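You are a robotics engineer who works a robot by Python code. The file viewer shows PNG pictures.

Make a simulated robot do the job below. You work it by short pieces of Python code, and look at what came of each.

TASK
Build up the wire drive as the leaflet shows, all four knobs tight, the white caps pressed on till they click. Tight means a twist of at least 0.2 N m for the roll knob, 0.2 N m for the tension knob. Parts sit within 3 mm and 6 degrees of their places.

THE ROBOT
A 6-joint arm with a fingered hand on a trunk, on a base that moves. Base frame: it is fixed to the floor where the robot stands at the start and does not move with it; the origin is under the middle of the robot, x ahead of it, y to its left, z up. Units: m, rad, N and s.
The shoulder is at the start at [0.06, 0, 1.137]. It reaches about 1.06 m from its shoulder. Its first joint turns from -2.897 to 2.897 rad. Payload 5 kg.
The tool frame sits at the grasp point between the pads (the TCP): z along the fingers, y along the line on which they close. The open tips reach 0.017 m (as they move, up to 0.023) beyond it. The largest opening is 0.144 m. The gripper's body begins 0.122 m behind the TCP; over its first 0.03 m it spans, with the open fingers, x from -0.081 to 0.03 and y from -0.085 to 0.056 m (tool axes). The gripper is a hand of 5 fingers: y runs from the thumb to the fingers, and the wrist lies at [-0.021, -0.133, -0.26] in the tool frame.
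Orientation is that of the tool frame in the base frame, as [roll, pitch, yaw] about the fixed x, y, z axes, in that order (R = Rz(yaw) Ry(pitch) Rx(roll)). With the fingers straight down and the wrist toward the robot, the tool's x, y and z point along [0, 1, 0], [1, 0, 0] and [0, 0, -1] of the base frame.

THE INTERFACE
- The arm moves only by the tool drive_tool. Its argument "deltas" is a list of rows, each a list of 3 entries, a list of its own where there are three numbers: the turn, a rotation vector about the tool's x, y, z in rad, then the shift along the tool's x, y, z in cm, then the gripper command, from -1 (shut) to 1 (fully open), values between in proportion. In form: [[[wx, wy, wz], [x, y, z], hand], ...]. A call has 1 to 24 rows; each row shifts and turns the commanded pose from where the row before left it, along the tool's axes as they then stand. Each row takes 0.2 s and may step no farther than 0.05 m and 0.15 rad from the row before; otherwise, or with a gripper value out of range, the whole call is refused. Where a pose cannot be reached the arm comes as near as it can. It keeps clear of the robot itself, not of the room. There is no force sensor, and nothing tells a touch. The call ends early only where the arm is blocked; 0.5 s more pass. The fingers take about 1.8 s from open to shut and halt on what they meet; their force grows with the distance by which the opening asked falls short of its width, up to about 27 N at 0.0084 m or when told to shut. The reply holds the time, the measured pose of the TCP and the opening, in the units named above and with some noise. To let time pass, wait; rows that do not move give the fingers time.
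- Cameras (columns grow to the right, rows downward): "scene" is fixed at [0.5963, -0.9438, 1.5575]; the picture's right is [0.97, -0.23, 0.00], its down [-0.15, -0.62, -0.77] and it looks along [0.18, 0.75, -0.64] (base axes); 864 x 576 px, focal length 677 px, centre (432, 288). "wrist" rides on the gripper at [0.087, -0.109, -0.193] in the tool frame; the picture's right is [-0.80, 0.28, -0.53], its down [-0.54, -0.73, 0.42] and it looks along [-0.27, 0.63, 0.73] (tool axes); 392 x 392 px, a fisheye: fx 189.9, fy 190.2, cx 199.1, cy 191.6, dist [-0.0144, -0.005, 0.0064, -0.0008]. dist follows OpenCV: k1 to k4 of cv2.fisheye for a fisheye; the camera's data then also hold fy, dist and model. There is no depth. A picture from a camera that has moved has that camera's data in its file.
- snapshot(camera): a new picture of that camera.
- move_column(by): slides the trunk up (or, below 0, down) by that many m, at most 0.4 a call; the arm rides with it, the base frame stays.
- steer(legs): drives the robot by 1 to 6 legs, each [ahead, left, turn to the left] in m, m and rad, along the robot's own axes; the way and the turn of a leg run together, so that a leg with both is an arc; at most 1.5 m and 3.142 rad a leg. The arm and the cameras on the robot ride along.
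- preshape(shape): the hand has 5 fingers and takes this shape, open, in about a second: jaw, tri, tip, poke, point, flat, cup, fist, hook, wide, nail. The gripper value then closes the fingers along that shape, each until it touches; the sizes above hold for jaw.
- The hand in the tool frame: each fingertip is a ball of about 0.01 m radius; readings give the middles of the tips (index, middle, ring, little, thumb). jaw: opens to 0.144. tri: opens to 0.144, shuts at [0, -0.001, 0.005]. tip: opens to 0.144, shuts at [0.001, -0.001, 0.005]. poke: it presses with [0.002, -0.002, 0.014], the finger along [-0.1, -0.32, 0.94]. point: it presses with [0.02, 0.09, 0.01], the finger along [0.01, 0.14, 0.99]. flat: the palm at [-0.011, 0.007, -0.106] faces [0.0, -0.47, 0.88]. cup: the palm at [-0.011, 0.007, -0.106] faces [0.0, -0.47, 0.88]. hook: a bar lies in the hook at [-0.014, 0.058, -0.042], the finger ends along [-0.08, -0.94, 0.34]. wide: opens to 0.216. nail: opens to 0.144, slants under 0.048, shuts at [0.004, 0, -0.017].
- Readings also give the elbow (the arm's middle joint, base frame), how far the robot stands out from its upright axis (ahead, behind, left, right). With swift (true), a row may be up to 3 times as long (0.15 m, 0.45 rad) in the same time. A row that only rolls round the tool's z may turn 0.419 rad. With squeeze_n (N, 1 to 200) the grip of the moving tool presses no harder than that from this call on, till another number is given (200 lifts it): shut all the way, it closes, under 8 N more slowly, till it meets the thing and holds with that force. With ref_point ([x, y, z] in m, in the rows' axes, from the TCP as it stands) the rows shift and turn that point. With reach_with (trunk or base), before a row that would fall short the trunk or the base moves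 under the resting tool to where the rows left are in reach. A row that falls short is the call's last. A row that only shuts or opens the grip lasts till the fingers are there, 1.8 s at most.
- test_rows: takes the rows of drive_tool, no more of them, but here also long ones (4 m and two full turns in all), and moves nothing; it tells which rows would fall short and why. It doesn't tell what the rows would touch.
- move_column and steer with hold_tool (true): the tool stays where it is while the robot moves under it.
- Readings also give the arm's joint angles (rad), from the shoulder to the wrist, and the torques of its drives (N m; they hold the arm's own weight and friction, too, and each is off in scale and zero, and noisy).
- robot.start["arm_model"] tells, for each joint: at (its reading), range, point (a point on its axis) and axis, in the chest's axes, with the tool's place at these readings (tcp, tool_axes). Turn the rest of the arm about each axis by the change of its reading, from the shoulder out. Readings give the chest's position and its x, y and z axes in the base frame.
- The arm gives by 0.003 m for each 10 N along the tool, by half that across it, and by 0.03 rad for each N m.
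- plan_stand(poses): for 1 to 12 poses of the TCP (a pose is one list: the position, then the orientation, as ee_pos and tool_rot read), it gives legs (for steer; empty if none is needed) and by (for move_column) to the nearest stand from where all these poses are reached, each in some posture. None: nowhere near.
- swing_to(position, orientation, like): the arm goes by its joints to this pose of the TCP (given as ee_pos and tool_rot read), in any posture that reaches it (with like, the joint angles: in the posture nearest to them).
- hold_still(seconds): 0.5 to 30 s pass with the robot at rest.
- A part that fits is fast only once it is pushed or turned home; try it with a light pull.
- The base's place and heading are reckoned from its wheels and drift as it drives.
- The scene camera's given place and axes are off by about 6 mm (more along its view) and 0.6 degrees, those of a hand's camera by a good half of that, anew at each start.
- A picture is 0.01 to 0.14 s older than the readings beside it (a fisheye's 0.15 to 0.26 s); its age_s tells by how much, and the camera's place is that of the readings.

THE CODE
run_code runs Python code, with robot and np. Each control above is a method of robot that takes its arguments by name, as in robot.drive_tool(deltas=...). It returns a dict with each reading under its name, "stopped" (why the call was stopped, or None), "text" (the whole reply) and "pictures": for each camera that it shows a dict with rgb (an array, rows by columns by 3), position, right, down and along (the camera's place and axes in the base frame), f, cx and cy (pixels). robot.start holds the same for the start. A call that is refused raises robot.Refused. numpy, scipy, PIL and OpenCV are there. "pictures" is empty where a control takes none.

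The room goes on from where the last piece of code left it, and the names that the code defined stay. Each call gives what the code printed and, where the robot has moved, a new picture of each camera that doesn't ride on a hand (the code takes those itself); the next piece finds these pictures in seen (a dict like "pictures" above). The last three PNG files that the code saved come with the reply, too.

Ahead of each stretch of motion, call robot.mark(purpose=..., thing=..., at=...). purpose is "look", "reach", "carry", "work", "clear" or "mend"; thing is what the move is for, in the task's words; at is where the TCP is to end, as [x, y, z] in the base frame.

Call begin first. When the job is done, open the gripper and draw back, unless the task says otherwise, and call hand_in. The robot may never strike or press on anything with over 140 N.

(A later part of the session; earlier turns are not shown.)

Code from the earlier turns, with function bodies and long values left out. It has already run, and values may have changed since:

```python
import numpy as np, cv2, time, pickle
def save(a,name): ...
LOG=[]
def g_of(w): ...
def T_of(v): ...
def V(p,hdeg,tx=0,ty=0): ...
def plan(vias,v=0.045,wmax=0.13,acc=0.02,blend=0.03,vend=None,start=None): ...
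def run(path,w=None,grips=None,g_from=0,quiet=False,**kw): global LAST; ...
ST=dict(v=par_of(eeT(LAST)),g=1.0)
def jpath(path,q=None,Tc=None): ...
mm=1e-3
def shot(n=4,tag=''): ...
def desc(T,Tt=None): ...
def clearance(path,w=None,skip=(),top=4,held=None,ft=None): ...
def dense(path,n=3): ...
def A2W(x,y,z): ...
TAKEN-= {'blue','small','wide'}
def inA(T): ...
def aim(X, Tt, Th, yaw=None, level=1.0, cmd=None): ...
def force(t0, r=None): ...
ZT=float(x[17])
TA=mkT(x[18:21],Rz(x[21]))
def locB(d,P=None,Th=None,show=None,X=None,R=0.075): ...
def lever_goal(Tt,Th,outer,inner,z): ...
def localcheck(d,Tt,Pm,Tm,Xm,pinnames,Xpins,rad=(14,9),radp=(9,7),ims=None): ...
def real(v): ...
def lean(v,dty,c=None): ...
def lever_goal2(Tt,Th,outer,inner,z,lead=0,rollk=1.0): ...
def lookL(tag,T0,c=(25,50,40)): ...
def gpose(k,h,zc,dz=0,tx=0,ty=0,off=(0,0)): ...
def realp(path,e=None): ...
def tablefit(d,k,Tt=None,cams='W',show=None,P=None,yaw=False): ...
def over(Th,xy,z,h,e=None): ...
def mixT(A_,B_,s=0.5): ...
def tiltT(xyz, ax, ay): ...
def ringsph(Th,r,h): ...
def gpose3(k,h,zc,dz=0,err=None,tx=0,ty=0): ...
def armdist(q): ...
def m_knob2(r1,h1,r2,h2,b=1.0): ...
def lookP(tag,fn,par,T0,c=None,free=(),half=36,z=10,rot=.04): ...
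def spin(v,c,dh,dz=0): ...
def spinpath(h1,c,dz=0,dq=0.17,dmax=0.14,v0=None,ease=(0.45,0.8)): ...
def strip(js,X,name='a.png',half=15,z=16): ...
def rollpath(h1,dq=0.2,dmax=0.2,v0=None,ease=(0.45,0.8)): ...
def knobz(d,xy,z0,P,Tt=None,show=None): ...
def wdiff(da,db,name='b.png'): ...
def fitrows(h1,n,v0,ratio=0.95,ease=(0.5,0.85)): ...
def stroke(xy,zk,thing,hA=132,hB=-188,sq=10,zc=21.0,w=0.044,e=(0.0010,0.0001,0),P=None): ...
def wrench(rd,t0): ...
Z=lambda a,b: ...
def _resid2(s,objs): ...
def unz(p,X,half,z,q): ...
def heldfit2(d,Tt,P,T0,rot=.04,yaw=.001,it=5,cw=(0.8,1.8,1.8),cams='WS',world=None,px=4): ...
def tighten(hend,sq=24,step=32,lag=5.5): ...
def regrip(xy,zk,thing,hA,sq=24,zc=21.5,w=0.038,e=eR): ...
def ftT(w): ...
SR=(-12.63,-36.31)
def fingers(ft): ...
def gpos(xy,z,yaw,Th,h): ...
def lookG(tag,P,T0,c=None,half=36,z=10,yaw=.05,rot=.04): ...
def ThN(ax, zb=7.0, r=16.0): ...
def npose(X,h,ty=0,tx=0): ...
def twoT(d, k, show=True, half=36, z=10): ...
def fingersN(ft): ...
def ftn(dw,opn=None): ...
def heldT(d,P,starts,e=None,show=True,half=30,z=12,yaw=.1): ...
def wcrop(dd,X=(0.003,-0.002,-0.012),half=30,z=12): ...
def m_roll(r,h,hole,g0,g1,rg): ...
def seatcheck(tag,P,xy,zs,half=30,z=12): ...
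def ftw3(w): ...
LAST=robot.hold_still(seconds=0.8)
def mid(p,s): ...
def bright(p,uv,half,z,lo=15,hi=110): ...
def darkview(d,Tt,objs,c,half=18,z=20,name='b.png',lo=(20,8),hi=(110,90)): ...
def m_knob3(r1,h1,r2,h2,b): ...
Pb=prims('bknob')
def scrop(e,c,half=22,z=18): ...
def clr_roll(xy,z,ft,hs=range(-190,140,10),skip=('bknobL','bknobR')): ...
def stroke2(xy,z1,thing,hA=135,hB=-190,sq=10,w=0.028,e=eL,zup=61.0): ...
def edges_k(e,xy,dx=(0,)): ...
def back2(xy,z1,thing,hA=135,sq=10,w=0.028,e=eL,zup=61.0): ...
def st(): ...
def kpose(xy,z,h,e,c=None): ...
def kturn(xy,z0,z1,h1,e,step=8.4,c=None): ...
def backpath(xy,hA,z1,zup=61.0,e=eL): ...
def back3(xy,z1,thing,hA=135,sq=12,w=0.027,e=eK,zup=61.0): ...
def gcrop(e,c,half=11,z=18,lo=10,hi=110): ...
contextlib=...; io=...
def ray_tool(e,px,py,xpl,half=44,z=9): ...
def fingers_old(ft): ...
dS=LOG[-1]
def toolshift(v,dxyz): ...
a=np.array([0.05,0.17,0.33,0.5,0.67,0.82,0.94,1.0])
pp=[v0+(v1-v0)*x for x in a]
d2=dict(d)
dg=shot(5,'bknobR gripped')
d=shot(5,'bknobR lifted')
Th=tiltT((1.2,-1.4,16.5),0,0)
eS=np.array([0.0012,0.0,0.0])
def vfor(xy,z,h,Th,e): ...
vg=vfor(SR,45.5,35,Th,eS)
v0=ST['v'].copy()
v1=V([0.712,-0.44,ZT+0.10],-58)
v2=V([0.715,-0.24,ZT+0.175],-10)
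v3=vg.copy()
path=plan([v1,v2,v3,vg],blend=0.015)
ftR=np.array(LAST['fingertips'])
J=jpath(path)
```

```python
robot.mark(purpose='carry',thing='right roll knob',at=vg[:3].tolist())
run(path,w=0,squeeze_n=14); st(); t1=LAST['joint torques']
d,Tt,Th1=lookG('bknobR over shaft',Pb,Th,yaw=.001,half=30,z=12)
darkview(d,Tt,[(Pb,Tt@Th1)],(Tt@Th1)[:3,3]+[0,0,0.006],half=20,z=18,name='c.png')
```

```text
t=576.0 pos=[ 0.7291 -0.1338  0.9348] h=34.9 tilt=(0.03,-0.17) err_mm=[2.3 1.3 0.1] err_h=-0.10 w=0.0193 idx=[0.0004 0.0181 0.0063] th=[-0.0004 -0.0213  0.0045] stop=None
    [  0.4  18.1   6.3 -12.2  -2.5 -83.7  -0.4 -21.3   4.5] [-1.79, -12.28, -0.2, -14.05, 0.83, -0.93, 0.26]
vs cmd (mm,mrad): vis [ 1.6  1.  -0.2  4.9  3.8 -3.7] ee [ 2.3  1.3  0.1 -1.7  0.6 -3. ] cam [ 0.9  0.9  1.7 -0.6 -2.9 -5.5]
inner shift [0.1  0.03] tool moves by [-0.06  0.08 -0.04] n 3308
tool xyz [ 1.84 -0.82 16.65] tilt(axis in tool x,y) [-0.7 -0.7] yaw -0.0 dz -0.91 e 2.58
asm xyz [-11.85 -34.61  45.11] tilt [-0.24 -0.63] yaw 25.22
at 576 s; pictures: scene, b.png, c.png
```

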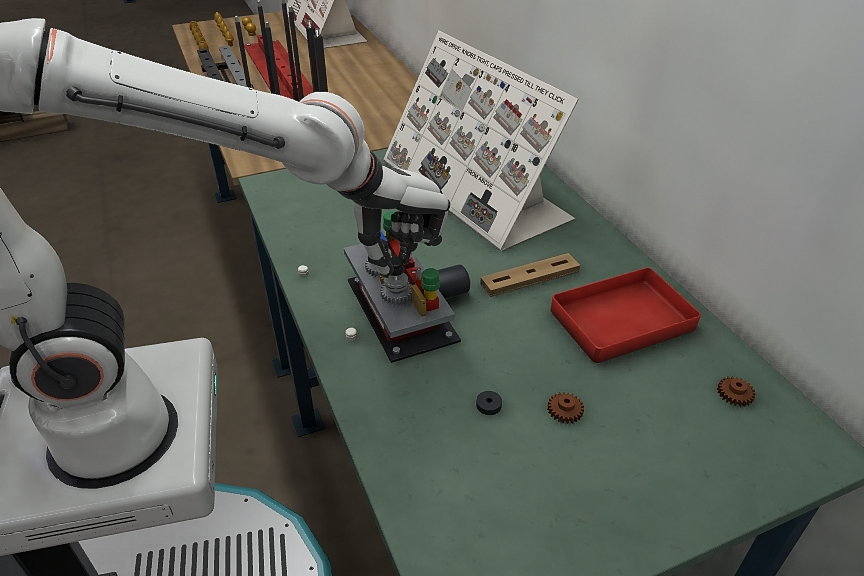

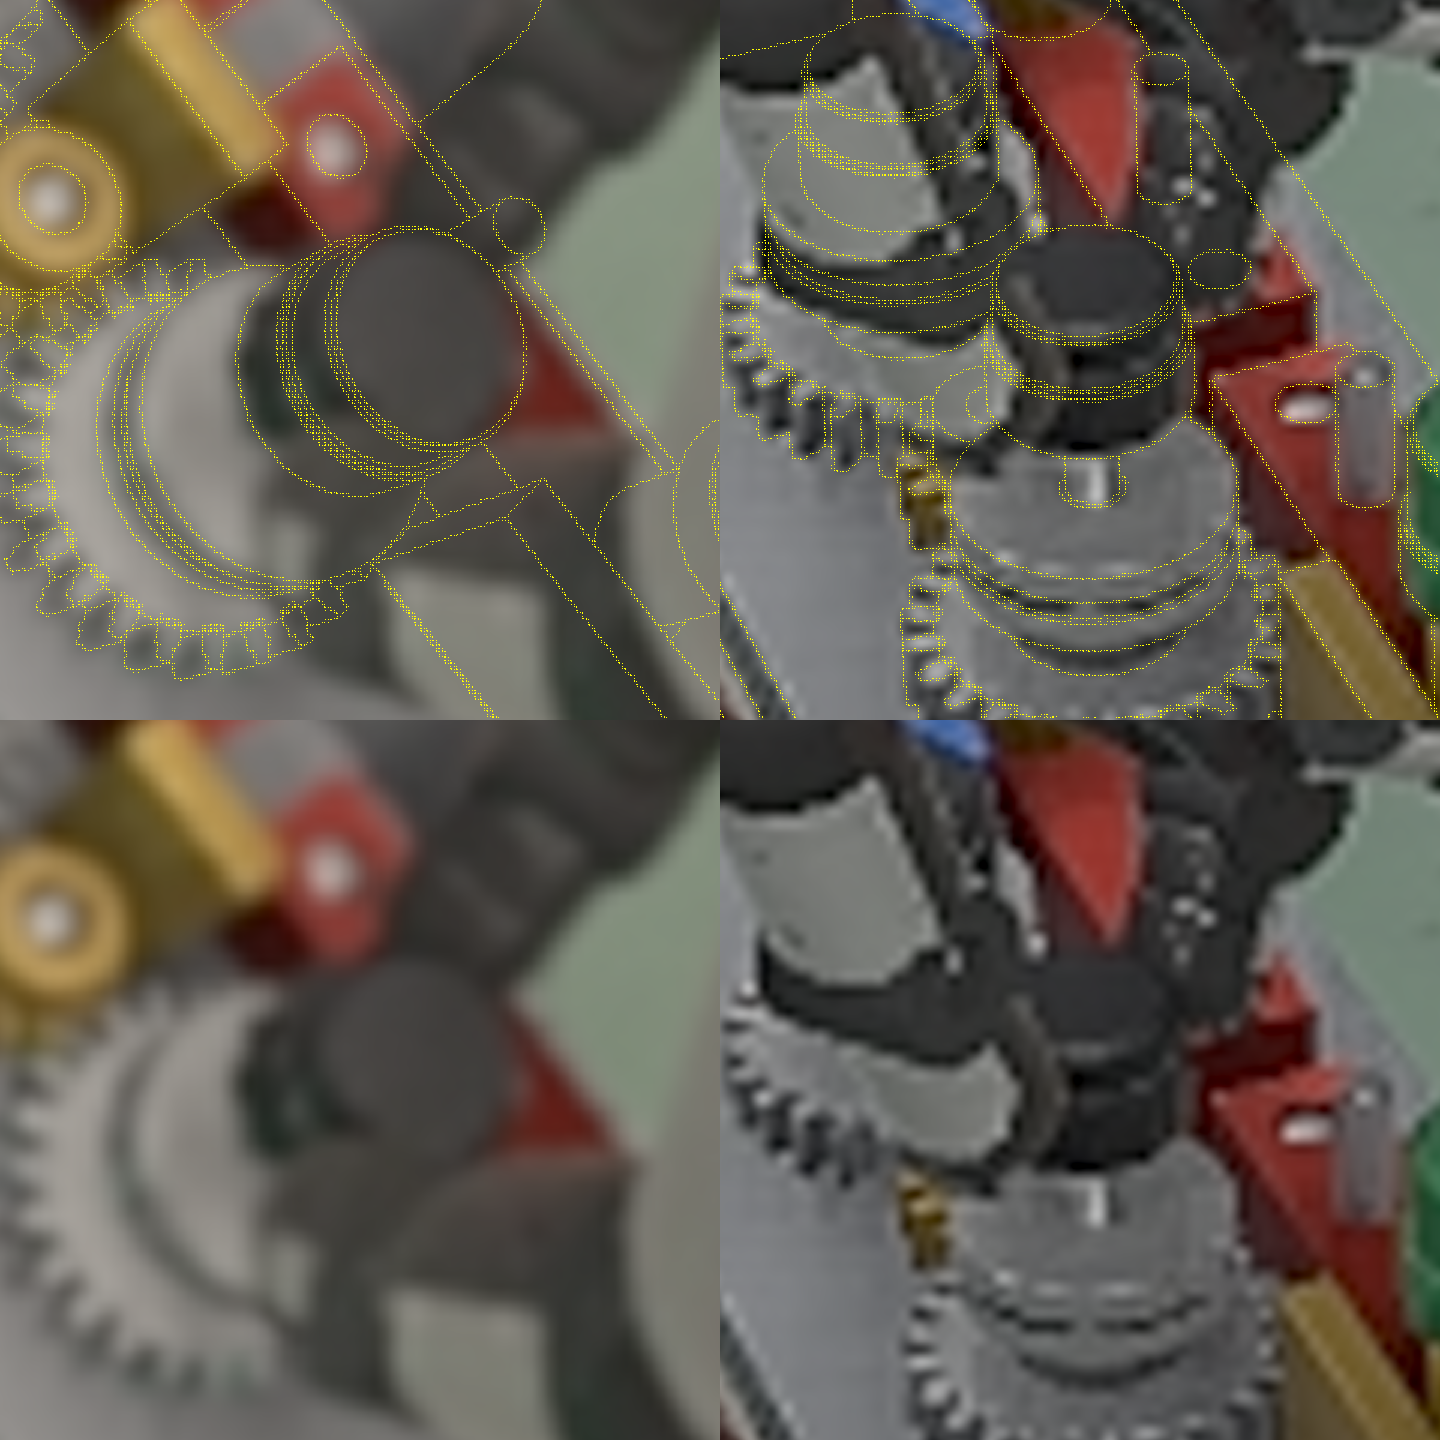

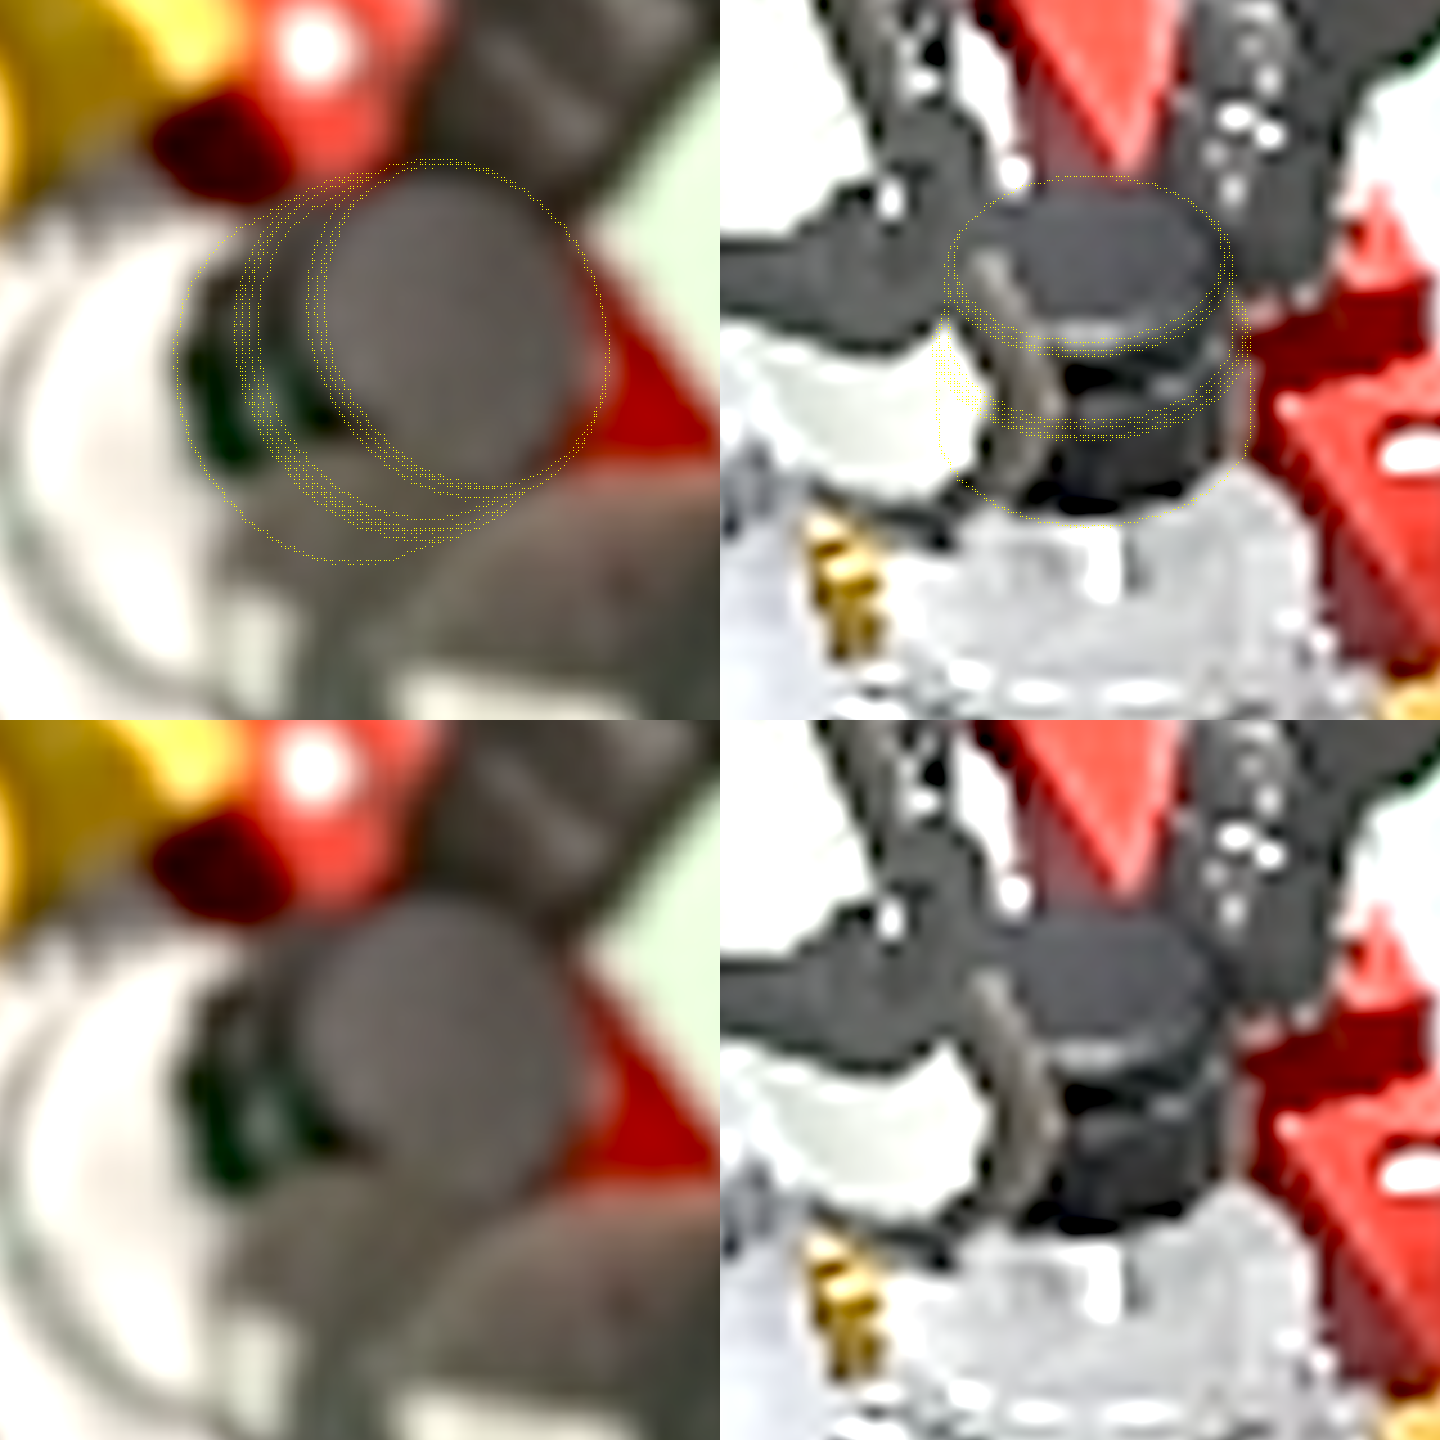

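```python
Th=mixT(Th,Th1,0.7) if False else tiltT((1.7,-1.0,16.6),-0.3,-0.3)
v0=ST['v'].copy(); vg=aim(A2W(SR[0],SR[1],42.3),Tt,Th); print(np.round((vg-v0)*1000,1))
run([v0+(vg-v0)*0.6,vg],w=0,squeeze_n=14); t1=LAST['joint torques']
d,Tt,Th1=lookG('bknobR at shaft',Pb,Th,yaw=.001,half=30,z=12)
```

```text
[-0.4 -1.6 -2.9  0.   1.4 -1.5]
t=576.7 pos=[ 0.7277 -0.1354  0.9317] h=34.9 tilt=(0.03,-0.17) err_mm=[ 1.3  1.3 -0.1] err_h=-0.10 w=0.0193 idx=[0.0004 0.0181 0.0063] th=[-0.0004 -0.0213  0.0045] stop=None
vs cmd (mm,mrad): vis [ 1.7  1.1 -0.4  1.4  2.6  0. ] ee [ 1.3  1.3 -0.1 -1.7 -0.8 -1.5] cam [ 0.5 -0.6 -0.2 -0.2 -4.9 -4.6]
inner shift [0.08 0.04] tool moves by [-0.04  0.07 -0.03] n 3329
tool xyz [ 2.59 -2.63 16.36] tilt(axis in tool x,y) [0.6 3.7] yaw -0.0 dz 1.31 e 2.61
asm xyz [-14.42 -35.96  42.4 ] tilt [3.25 2.32] yaw 25.01
at 577 s; pictures: scene, b.png
```

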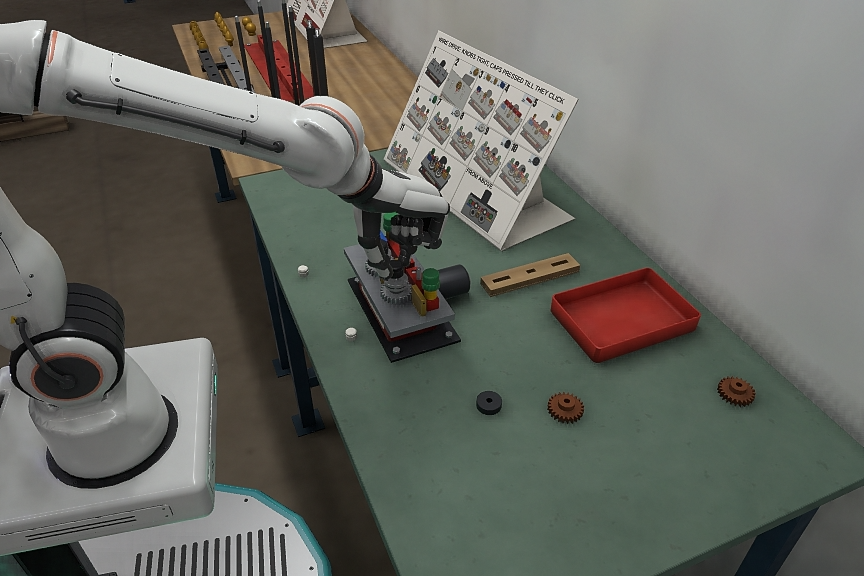

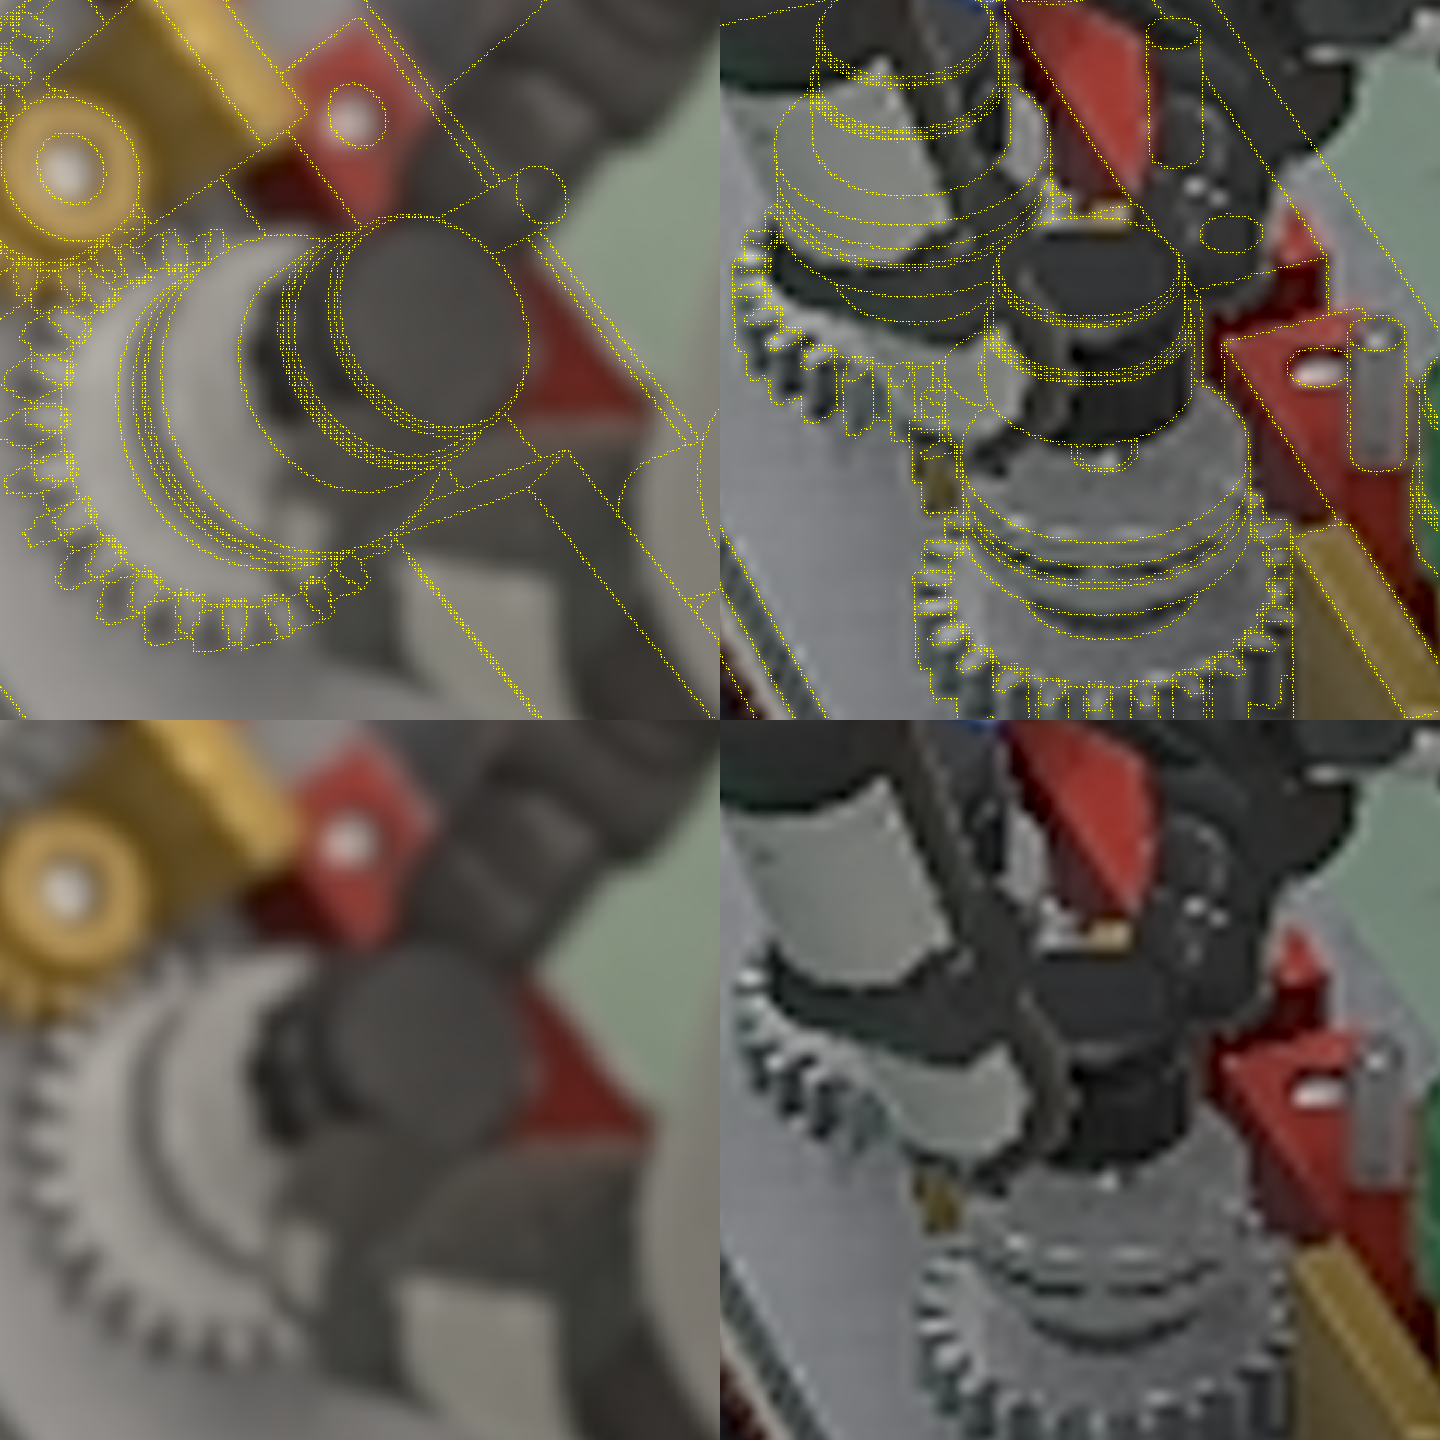

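```python
Th0=tiltT((1.7,-1.2,16.6),0,0); res=[]
for e in LOG[-2:]:
    with contextlib.redirect_stdout(io.StringIO()): T_=locB(e,Pb,Th0)
    T2,dz_,er,vs=heldfit2(e,T_,Pb,Th0,yaw=.001,rot=.002); print(e['tag'],desc(T2),inA(T_@T2),round(dz_,2)); res.append(T2[:3,3])
Th=tiltT(np.mean(res,0)*1000,0,0); print(inA(Tt@Th))
darkview(d,Tt,[(Pb,Tt@Th)],(Tt@Th)[:3,3]+[0,0,0.006],half=20,z=18,name='c.png')
```

```text
bknobR over shaft tool xyz [ 1.89 -1.07 16.5 ] tilt(axis in tool x,y) [-0.  0.] yaw 0.0 asm xyz [-12.08 -34.69  45.25] tilt [0.13 0.25] yaw 25.23 -0.68
bknobR at shaft tool xyz [ 2.39 -1.62 16.79] tilt(axis in tool x,y) [0. 0.] yaw -0.0 asm xyz [-13.47 -35.73  42.06] tilt [0.19 0.2 ] yaw 25.03 0.85
asm xyz [-13.06 -35.83  42.11] tilt [0.18 0.18] yaw 25.03
at 577 s; pictures: c.png
```

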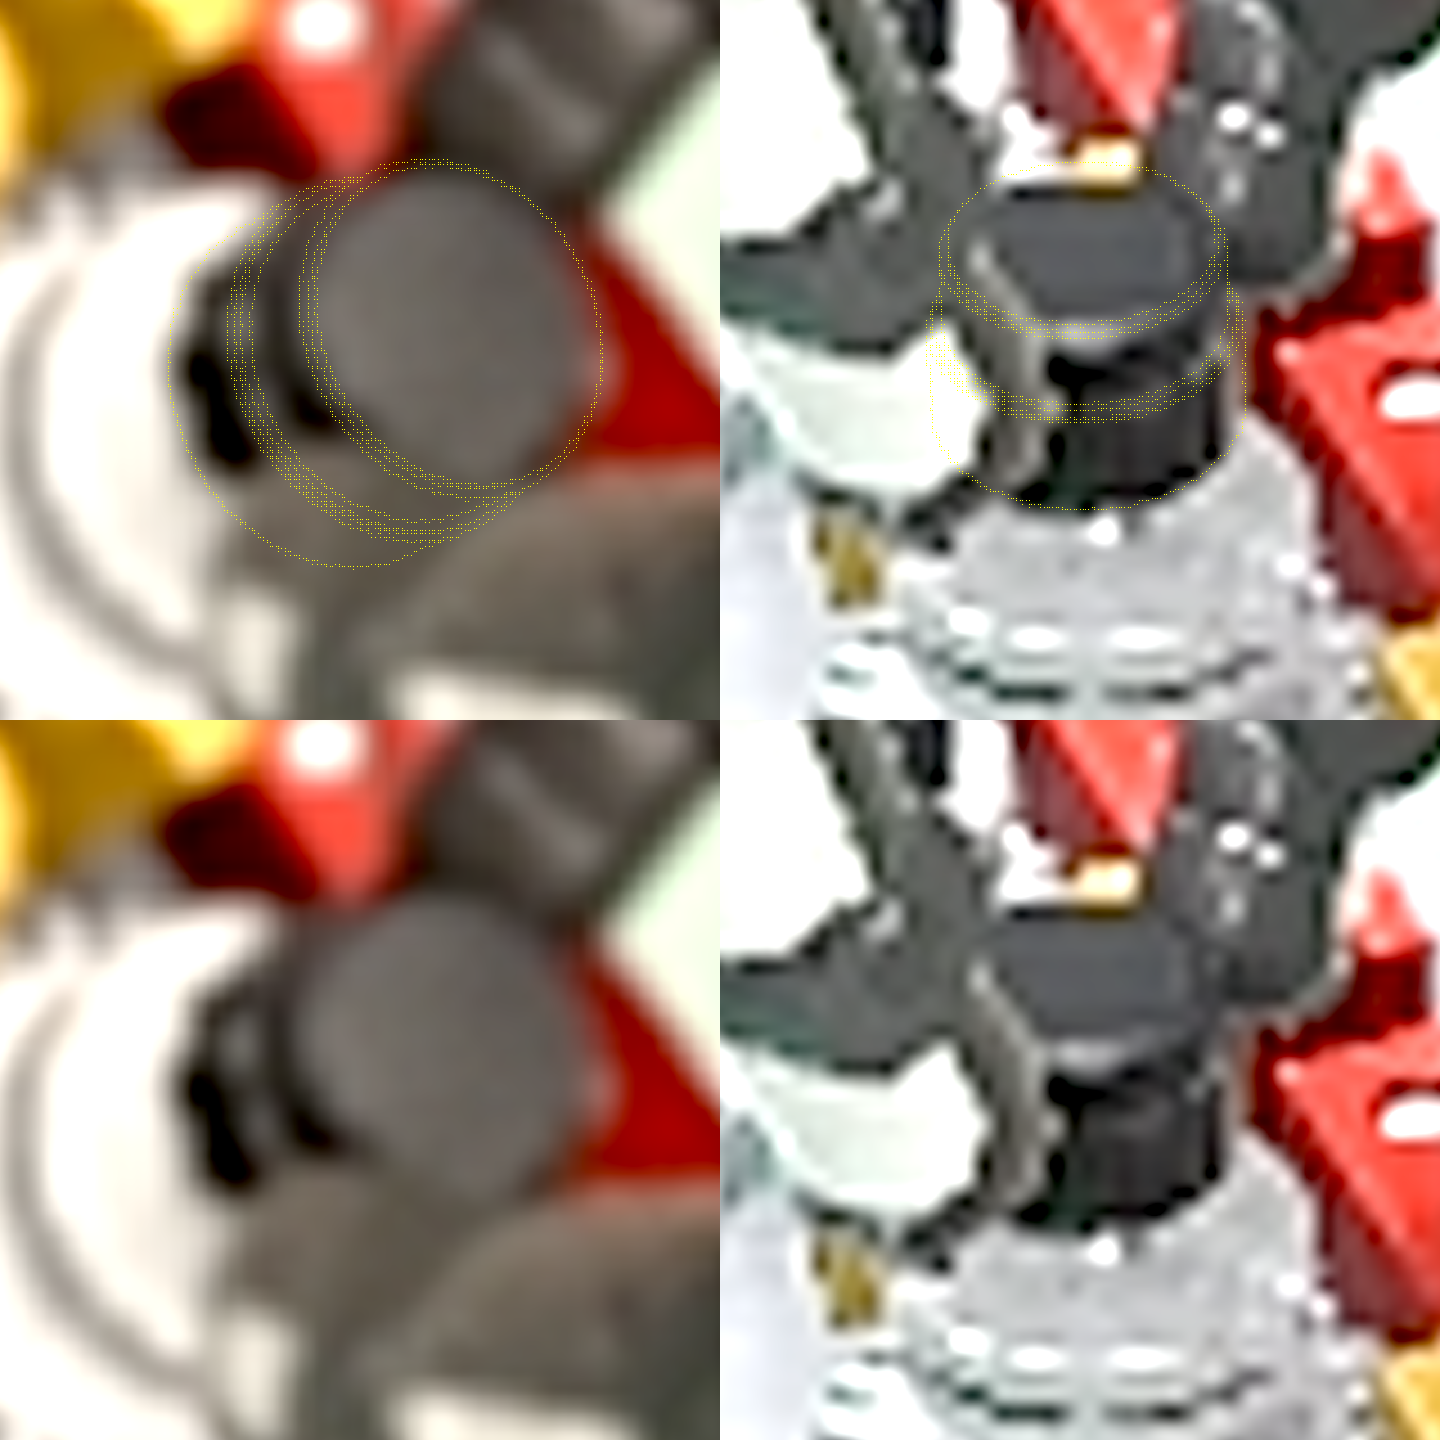

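```python
v0=ST['v'].copy(); v1=v0.copy(); v1[:3]+=TA[:3,:3]@np.array([0.45,-0.35,-0.8])*mm
pp=[v1]; 
for z in (1.3,2.6,3.9,5.2): x=v1.copy(); x[2]-=z*mm; pp.append(x)
run(pp,w=0,squeeze_n=14); st(); print('F',force(t1))
d=shot(5,'bknobR on shaft'); Tt=locB(d,Pb,Th); T2,dz_,er,vs=heldfit2(d,Tt,Pb,Th,yaw=.001,rot=.02); print(desc(T2),inA(Tt@T2),inA(Tt@Th), knobz(d,SR,37,Pb,Tt=Tt))
darkview(d,Tt,[(Pb,Tt@T2)],(Tt@Th)[:3,3]+[0,0,0.006],half=20,z=18,name='c.png')
```

```text
t=577.8 pos=[ 0.7286 -0.1361  0.9273] h=34.9 tilt=(-0.21,-0.06) err_mm=[1.7 0.8 1.5] err_h=-0.10 w=0.0193 idx=[0.0004 0.0181 0.0063] th=[-0.0004 -0.0213  0.0045] stop=None
    [  0.4  18.1   6.3 -12.2  -2.5 -83.7  -0.4 -21.3   4.5] [-1.71, -11.97, -0.21, -13.09, 0.58, -0.77, 0.22]
F [0.2 0.5 2.7]
vs cmd (mm,mrad): vis [2.1 1.  0.6 1.3 3.  0.3] ee [ 1.7  0.8  1.5 -1.7 -5.   0.5] cam [ 0.2  1.4  1.5 -1.  -6.   0.2]
inner shift [ 0.   -0.04] tool moves by [-0.02 -0.03 -0.01] n 3403
tool xyz [ 2.51 -1.75 16.34] tilt(axis in tool x,y) [0.3 1.4] yaw -0.0 asm xyz [-12.76 -36.37  37.43] tilt [1.36 1.02] yaw 25.01 asm xyz [-12.23 -36.54  37.12] tilt [0.2  0.17] yaw 25.02 36.9
at 578 s; pictures: scene, c.png
```

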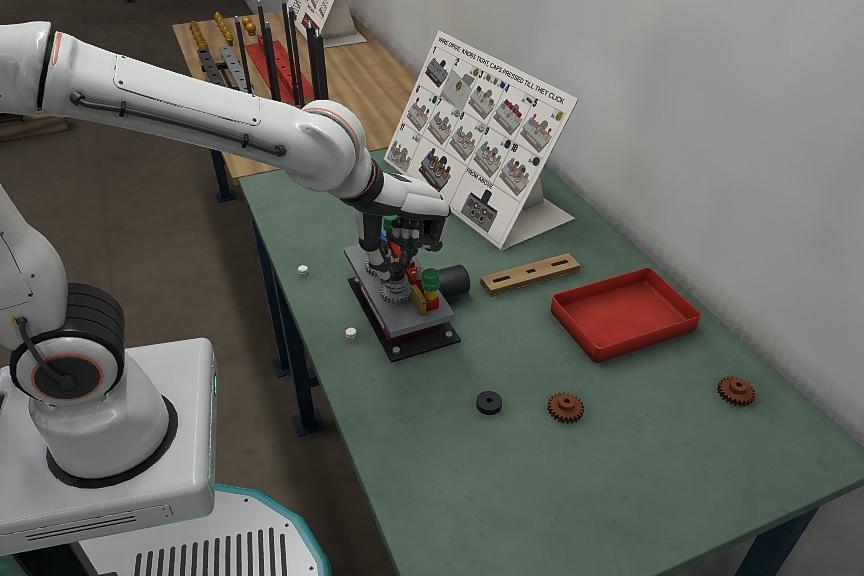

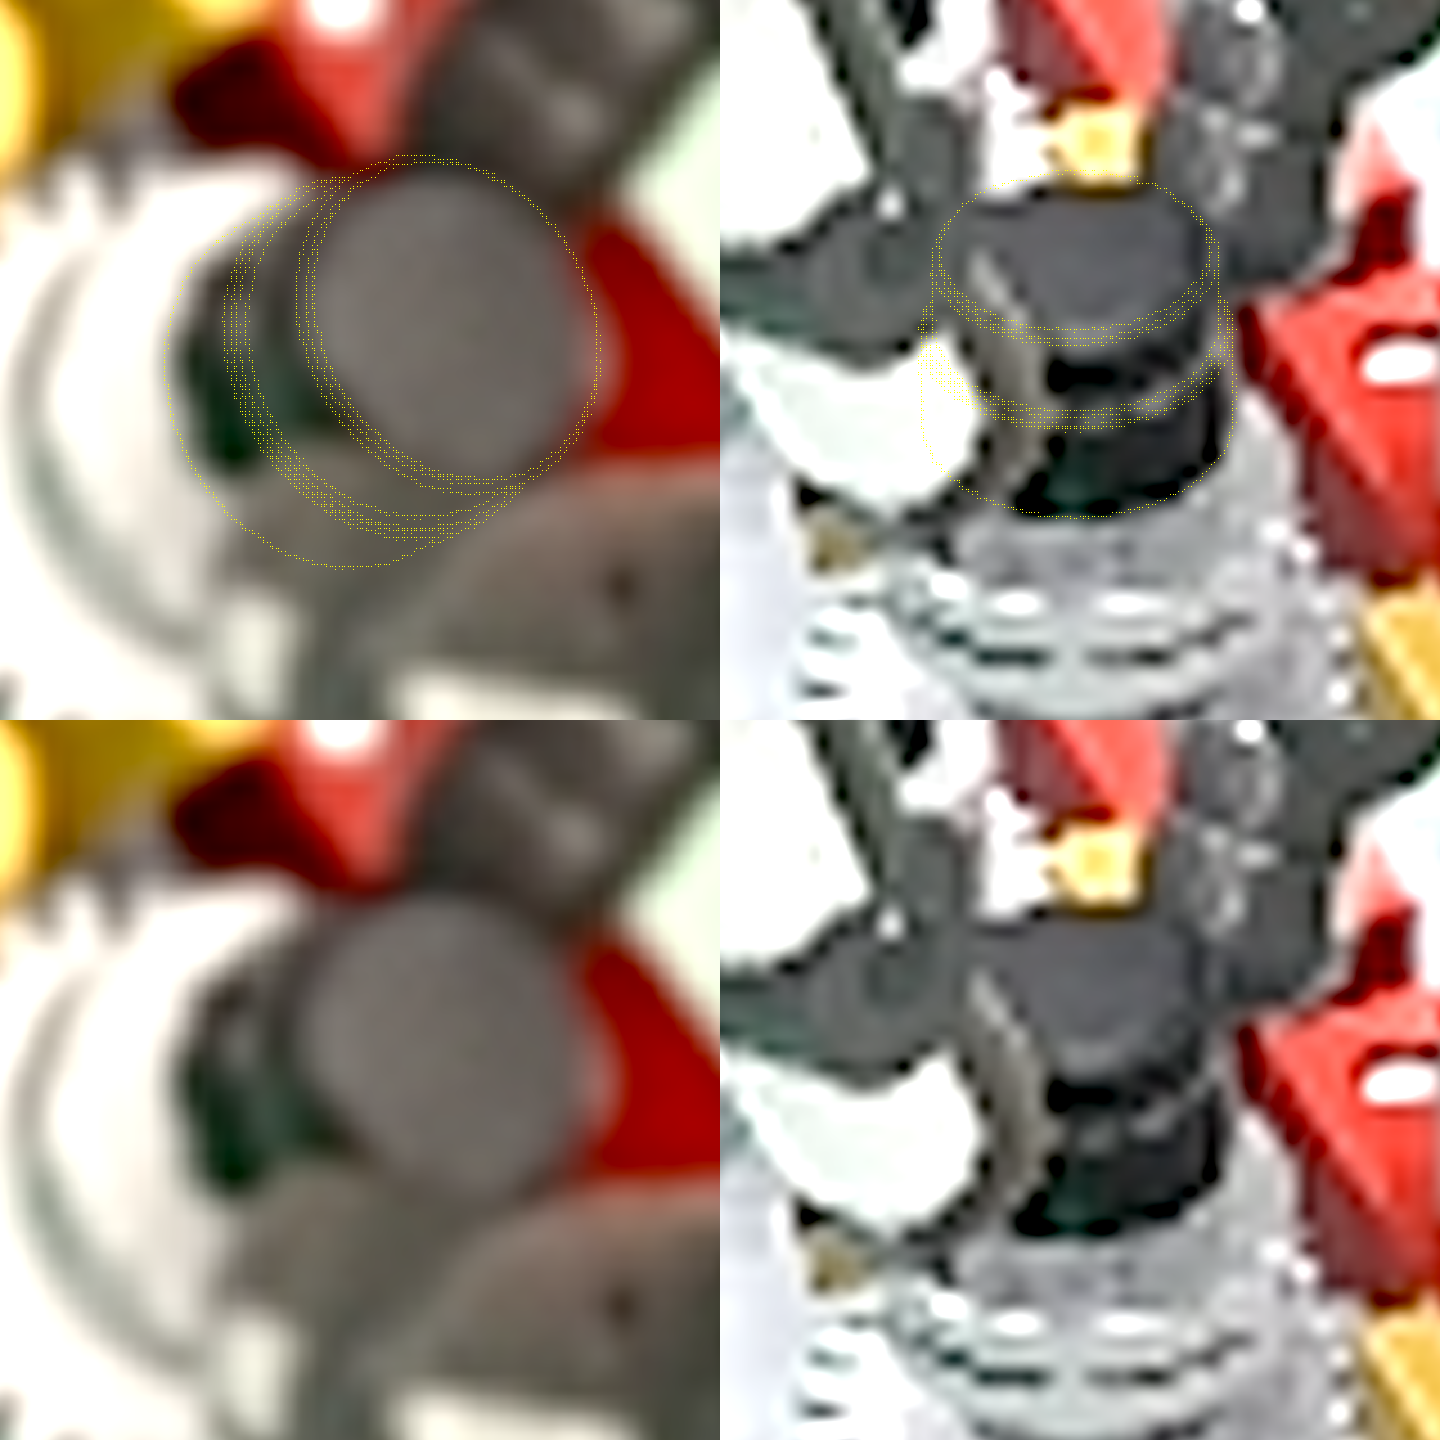

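```python
cT=np.array([0.0021,-0.0013,0]); v0=ST['v'].copy(); z0=(np.linalg.inv(TA)@np.r_[v0[:3],1])[2]*1000
e0=A2W(SR[0],SR[1],z0)-(v0[:3]+T_of(v0)[:3,:3]@cT); print(e0*1000,z0)
eS=np.array([0.0016,0.0005,0])
pp=kturn(SR,z0,z0-0.3,-195,eS,step=8.4,c=cT); print(len(pp),clearance(realp(dense(pp),eS),ft=ftR,top=3), np.round((pp[0]-v0)*1000,1))
robot.mark(purpose='work',thing='right roll knob',at=pp[-1][:3].tolist())
run(pp[:14],w=0,squeeze_n=10); st()
run(pp[14:],w=0,squeeze_n=10); st()
d=shot(5,'bknobR stroke1'); print(knobz(d,SR,36.2,Pb))
save(np.hstack([scrop(e,A2W(SR[0],SR[1],42)) for e in LOG[-2:]]),'b.png')
```

```text
[1.5281 1.0317 0.0013] 53.14916534837166
29 [('gknobRk2', 3.8, 'F_ik', 27), ('gknobRk3', 4.3, 'F_ik', 27), ('rollRru', 6.2, 'F_tn', 87)] [ -0.2   0.4  -0.  -78.3  -1.4   1.5]
t=581.1 pos=[ 0.7247 -0.1362  0.9274] h=-75.3 tilt=(-0.26,0.17) err_mm=[1.8 1.  1.7] err_h=0.24 w=0.0200 idx=[0.0008 0.0189 0.0062] th=[ 0.0007 -0.0224  0.0045] stop=None
    [  0.8  18.9   6.2 -12.2  -2.5 -83.7   0.7 -22.4   4.5] [-2.49, -16.92, -0.25, -10.06, -1.56, 0.79, 0.1]
t=584.4 pos=[ 0.7252 -0.1313  0.925 ] h=-194.7 tilt=(-0.38,0.46) err_mm=[ 1.3  1.8 -0.5] err_h=0.26 w=0.0192 idx=[0.0013 0.0178 0.0062] th=[ 0.0005 -0.0228  0.0042] stop=None
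    [  1.3  17.8   6.2 -12.2  -2.5 -83.7   0.5 -22.8   4.2] [-3.8, -24.39, -0.31, -9.11, 1.13, 2.41, 0.24]
36.2
at 584 s; pictures: scene, b.png
```

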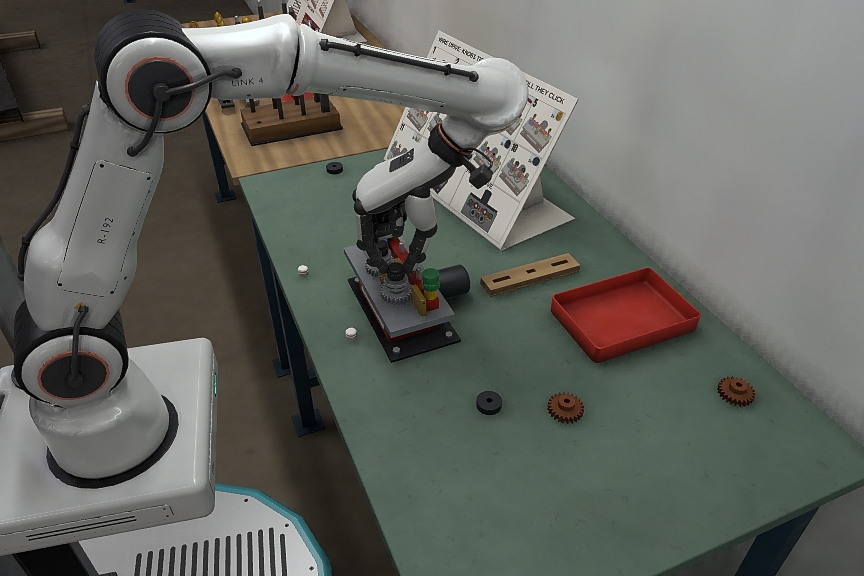

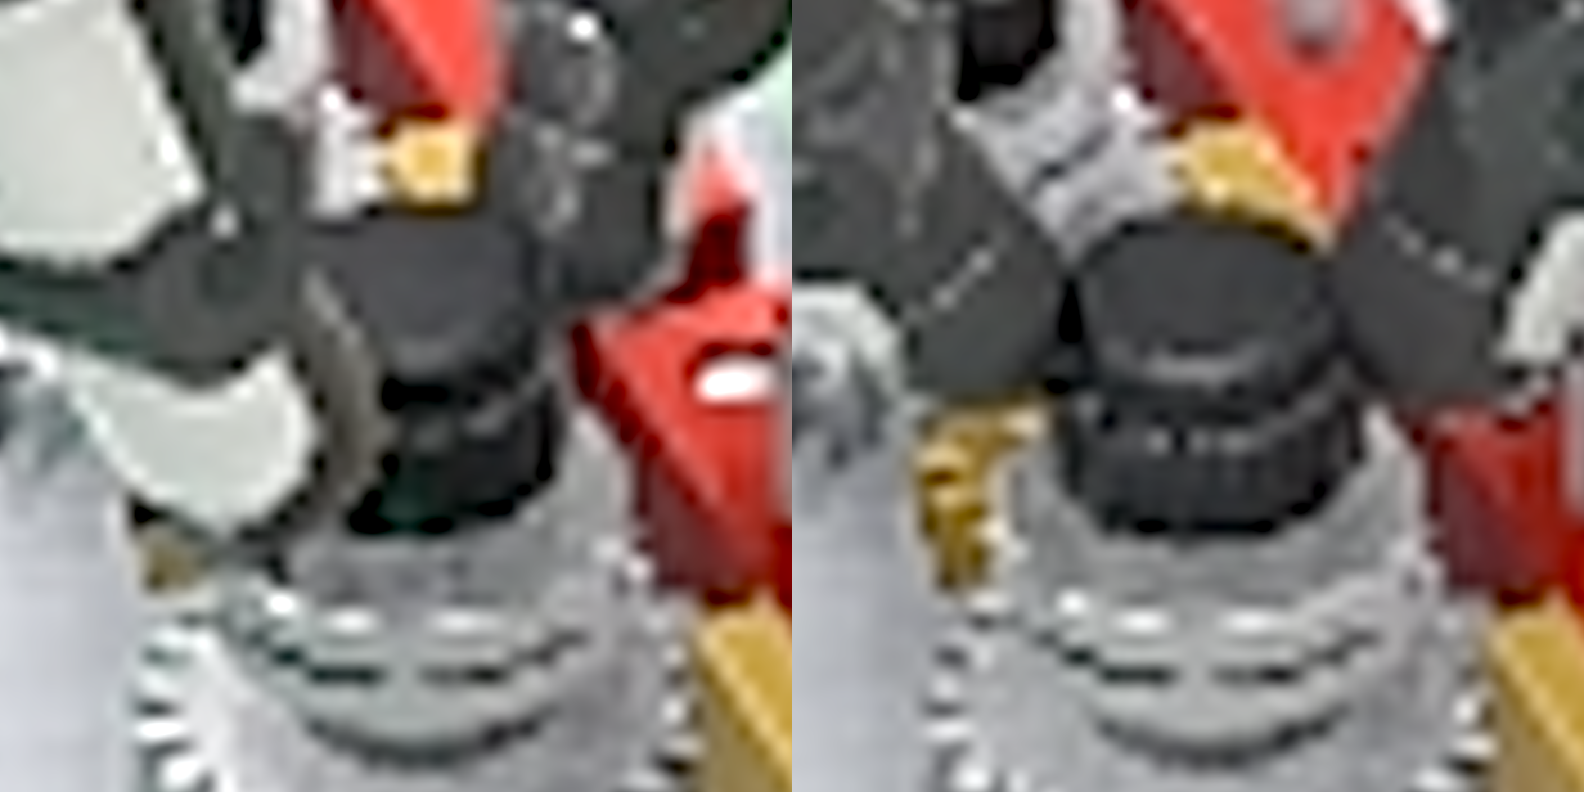

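```python
def backpathT(xy,hA,z1,zup=63.0,e=eS):
    v0=ST['v'].copy(); h0=np.degrees(v0[3]); z0=(np.linalg.inv(TA)@np.r_[v0[:3],1])[2]*1000
    f=lambda z,h: V(A2W(xy[0],xy[1],z)-np.array(e),h)
    a=[f(z0+(zup-z0)*0.5,h0+5),f(zup,h0+13.3)]
    p=rollpath(hA-13.3,0.45,0.38,a[-1],ease=(0.7,))
    return [v0]+a+p+[f(z1+(zup-z1)*0.4,hA-5),f(z1,hA)]
def strokeT(xy,z1,thing,hA=113,hB=-195,sq=9,w=0.034,e=eS):
    bp=backpathT(xy,hA,z1,63.0,e); robot.mark(purpose='reach',thing=thing,at=bp[-1][:3].tolist())
    run(bp,grips=[g_of(w)]*(len(bp)-1)+[g_of(w-0.004)],squeeze_n=sq)
    robot.mark(purpose='work',thing=thing,at=bp[-1][:3].tolist())
    p=fitrows(hB,23,ST['v'].copy()); run([ST['v'].copy()]+p,w=0,squeeze_n=sq); st()
bp=backpathT(SR,113,52.0); print(len(bp),clearance(realp(dense(bp),eS),ft=ftT(0.034),skip=('bknobR',),top=4))
strokeT(SR,52.0,'right roll knob')
d=shot(5,'bknobR stroke2'); print(knobz(d,SR,35.2,Pb))
save(np.hstack([scrop(e,A2W(SR[0],SR[1],42)) for e in LOG[-2:]]),'b.png')
```

```text
21 [('gknobRk3', 6.2, 'F_ik', 29), ('gknobRk2', 6.7, 'F_ik', 29), ('_levRlpin', 7.1, 'F_t0', 0), ('rollRru', 9.0, 'F_i0', 63)]
t=591.0 pos=[ 0.7275 -0.1351  0.9261] h=112.9 tilt=(0.15,0.06) err_mm=[2.9 0.3 1.4] err_h=-0.11 w=0.0288 idx=[-0.0005  0.0246  0.0052] th=[ 0.0003 -0.0277  0.0043] stop=None
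t=596.7 pos=[ 0.7272 -0.135   0.9259] h=-195.3 tilt=(0.03,0.57) err_mm=[2.6 0.4 1.2] err_h=-0.31 w=0.0183 idx=[0.0015 0.0198 0.0061] th=[ 0.     -0.022   0.0053] stop=None
    [  1.5  19.8   6.1 -11.7  -3.7 -84.6   0.  -22.    5.3] [-1.8, -26.34, -0.19, -9.5, 0.85, 2.52, 0.34]
35.17
at 597 s; pictures: scene, b.png
```

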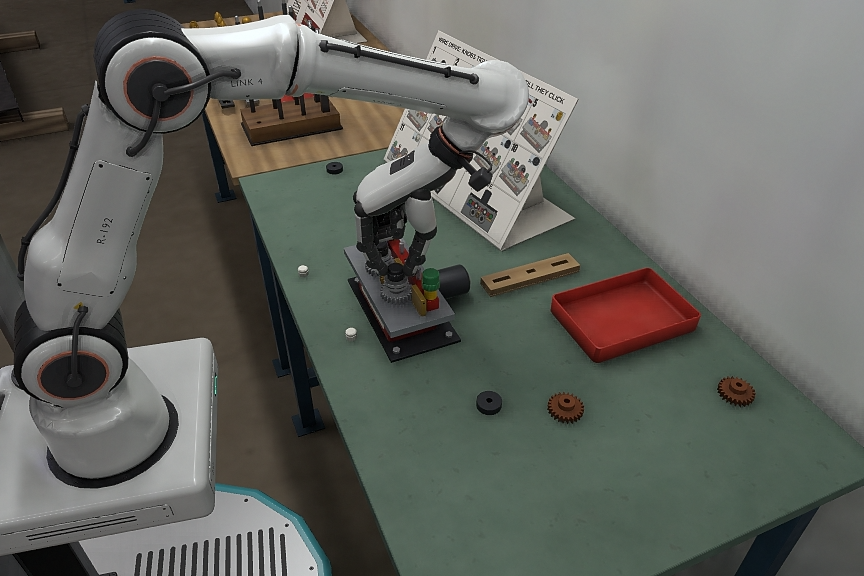

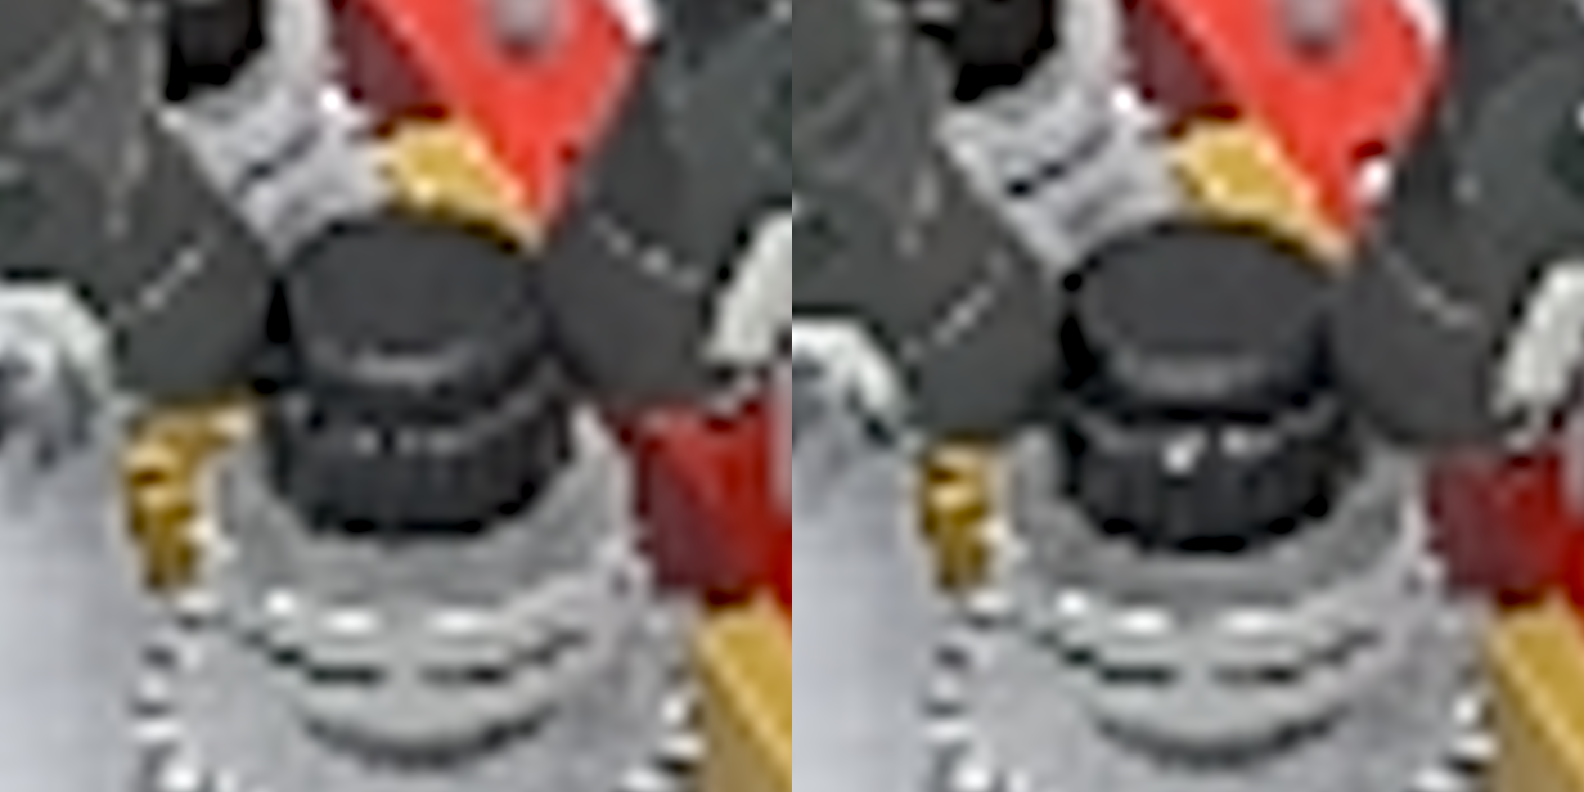

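```python
eS=np.array([0.0020,0.0004,0])
strokeT(SR,50.7,'right roll knob',e=eS)
d=shot(5,'bknobR stroke3'); z=knobz(d,SR,34.1,Pb); print(z)
if abs(LAST['fingertips'][4][0])<0.004 and z<34.6:
    strokeT(SR,49.7,'right roll knob',e=eS)
    d=shot(5,'bknobR stroke4'); print(knobz(d,SR,33.1,Pb))
save(np.hstack([scrop(e,A2W(SR[0],SR[1],42)) for e in LOG[-2:]]),'b.png')
```

```text
t=602.8 pos=[ 0.7246 -0.1335  0.9238] h=113.2 tilt=(-0.09,-0.29) err_mm=[0.4 1.8 0.4] err_h=0.18 w=0.0321 idx=[0.0014 0.0256 0.0046] th=[-0.0001 -0.0256  0.0058] stop=None
t=608.6 pos=[ 0.7255 -0.1361  0.9241] h=-195.2 tilt=(-0.44,0.40) err_mm=[ 1.3 -0.8  0.7] err_h=-0.20 w=0.0201 idx=[0.0006 0.0179 0.0044] th=[ 0.0003 -0.023   0.0041] stop=None
    [  0.6  17.9   4.4 -12.2  -2.6 -84.1   0.3 -23.    4.1] [-3.5, -26.01, -0.32, -9.98, 1.7, 2.66, 0.12]
34.07
t=614.5 pos=[ 0.7241 -0.1341  0.9233] h=113.5 tilt=(-0.21,-0.11) err_mm=[-0.1  1.2  0.9] err_h=0.53 w=0.0327 idx=[0.0011 0.0212 0.0045] th=[ 0.0001 -0.0242  0.0031] stop=None
t=620.2 pos=[ 0.7251 -0.1355  0.9227] h=-195.3 tilt=(-0.38,0.29) err_mm=[ 0.9 -0.2  0.3] err_h=-0.25 w=0.0236 idx=[0.0013 0.0186 0.0055] th=[-0.0012 -0.0237  0.0044] stop=None
    [  1.3  18.6   5.5 -12.   -2.6 -83.8  -1.2 -23.7   4.4] [-2.99, -26.04, -0.17, -9.04, 1.35, 3.03, 0.33]
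32.96
at 620 s; pictures: scene, b.png
```

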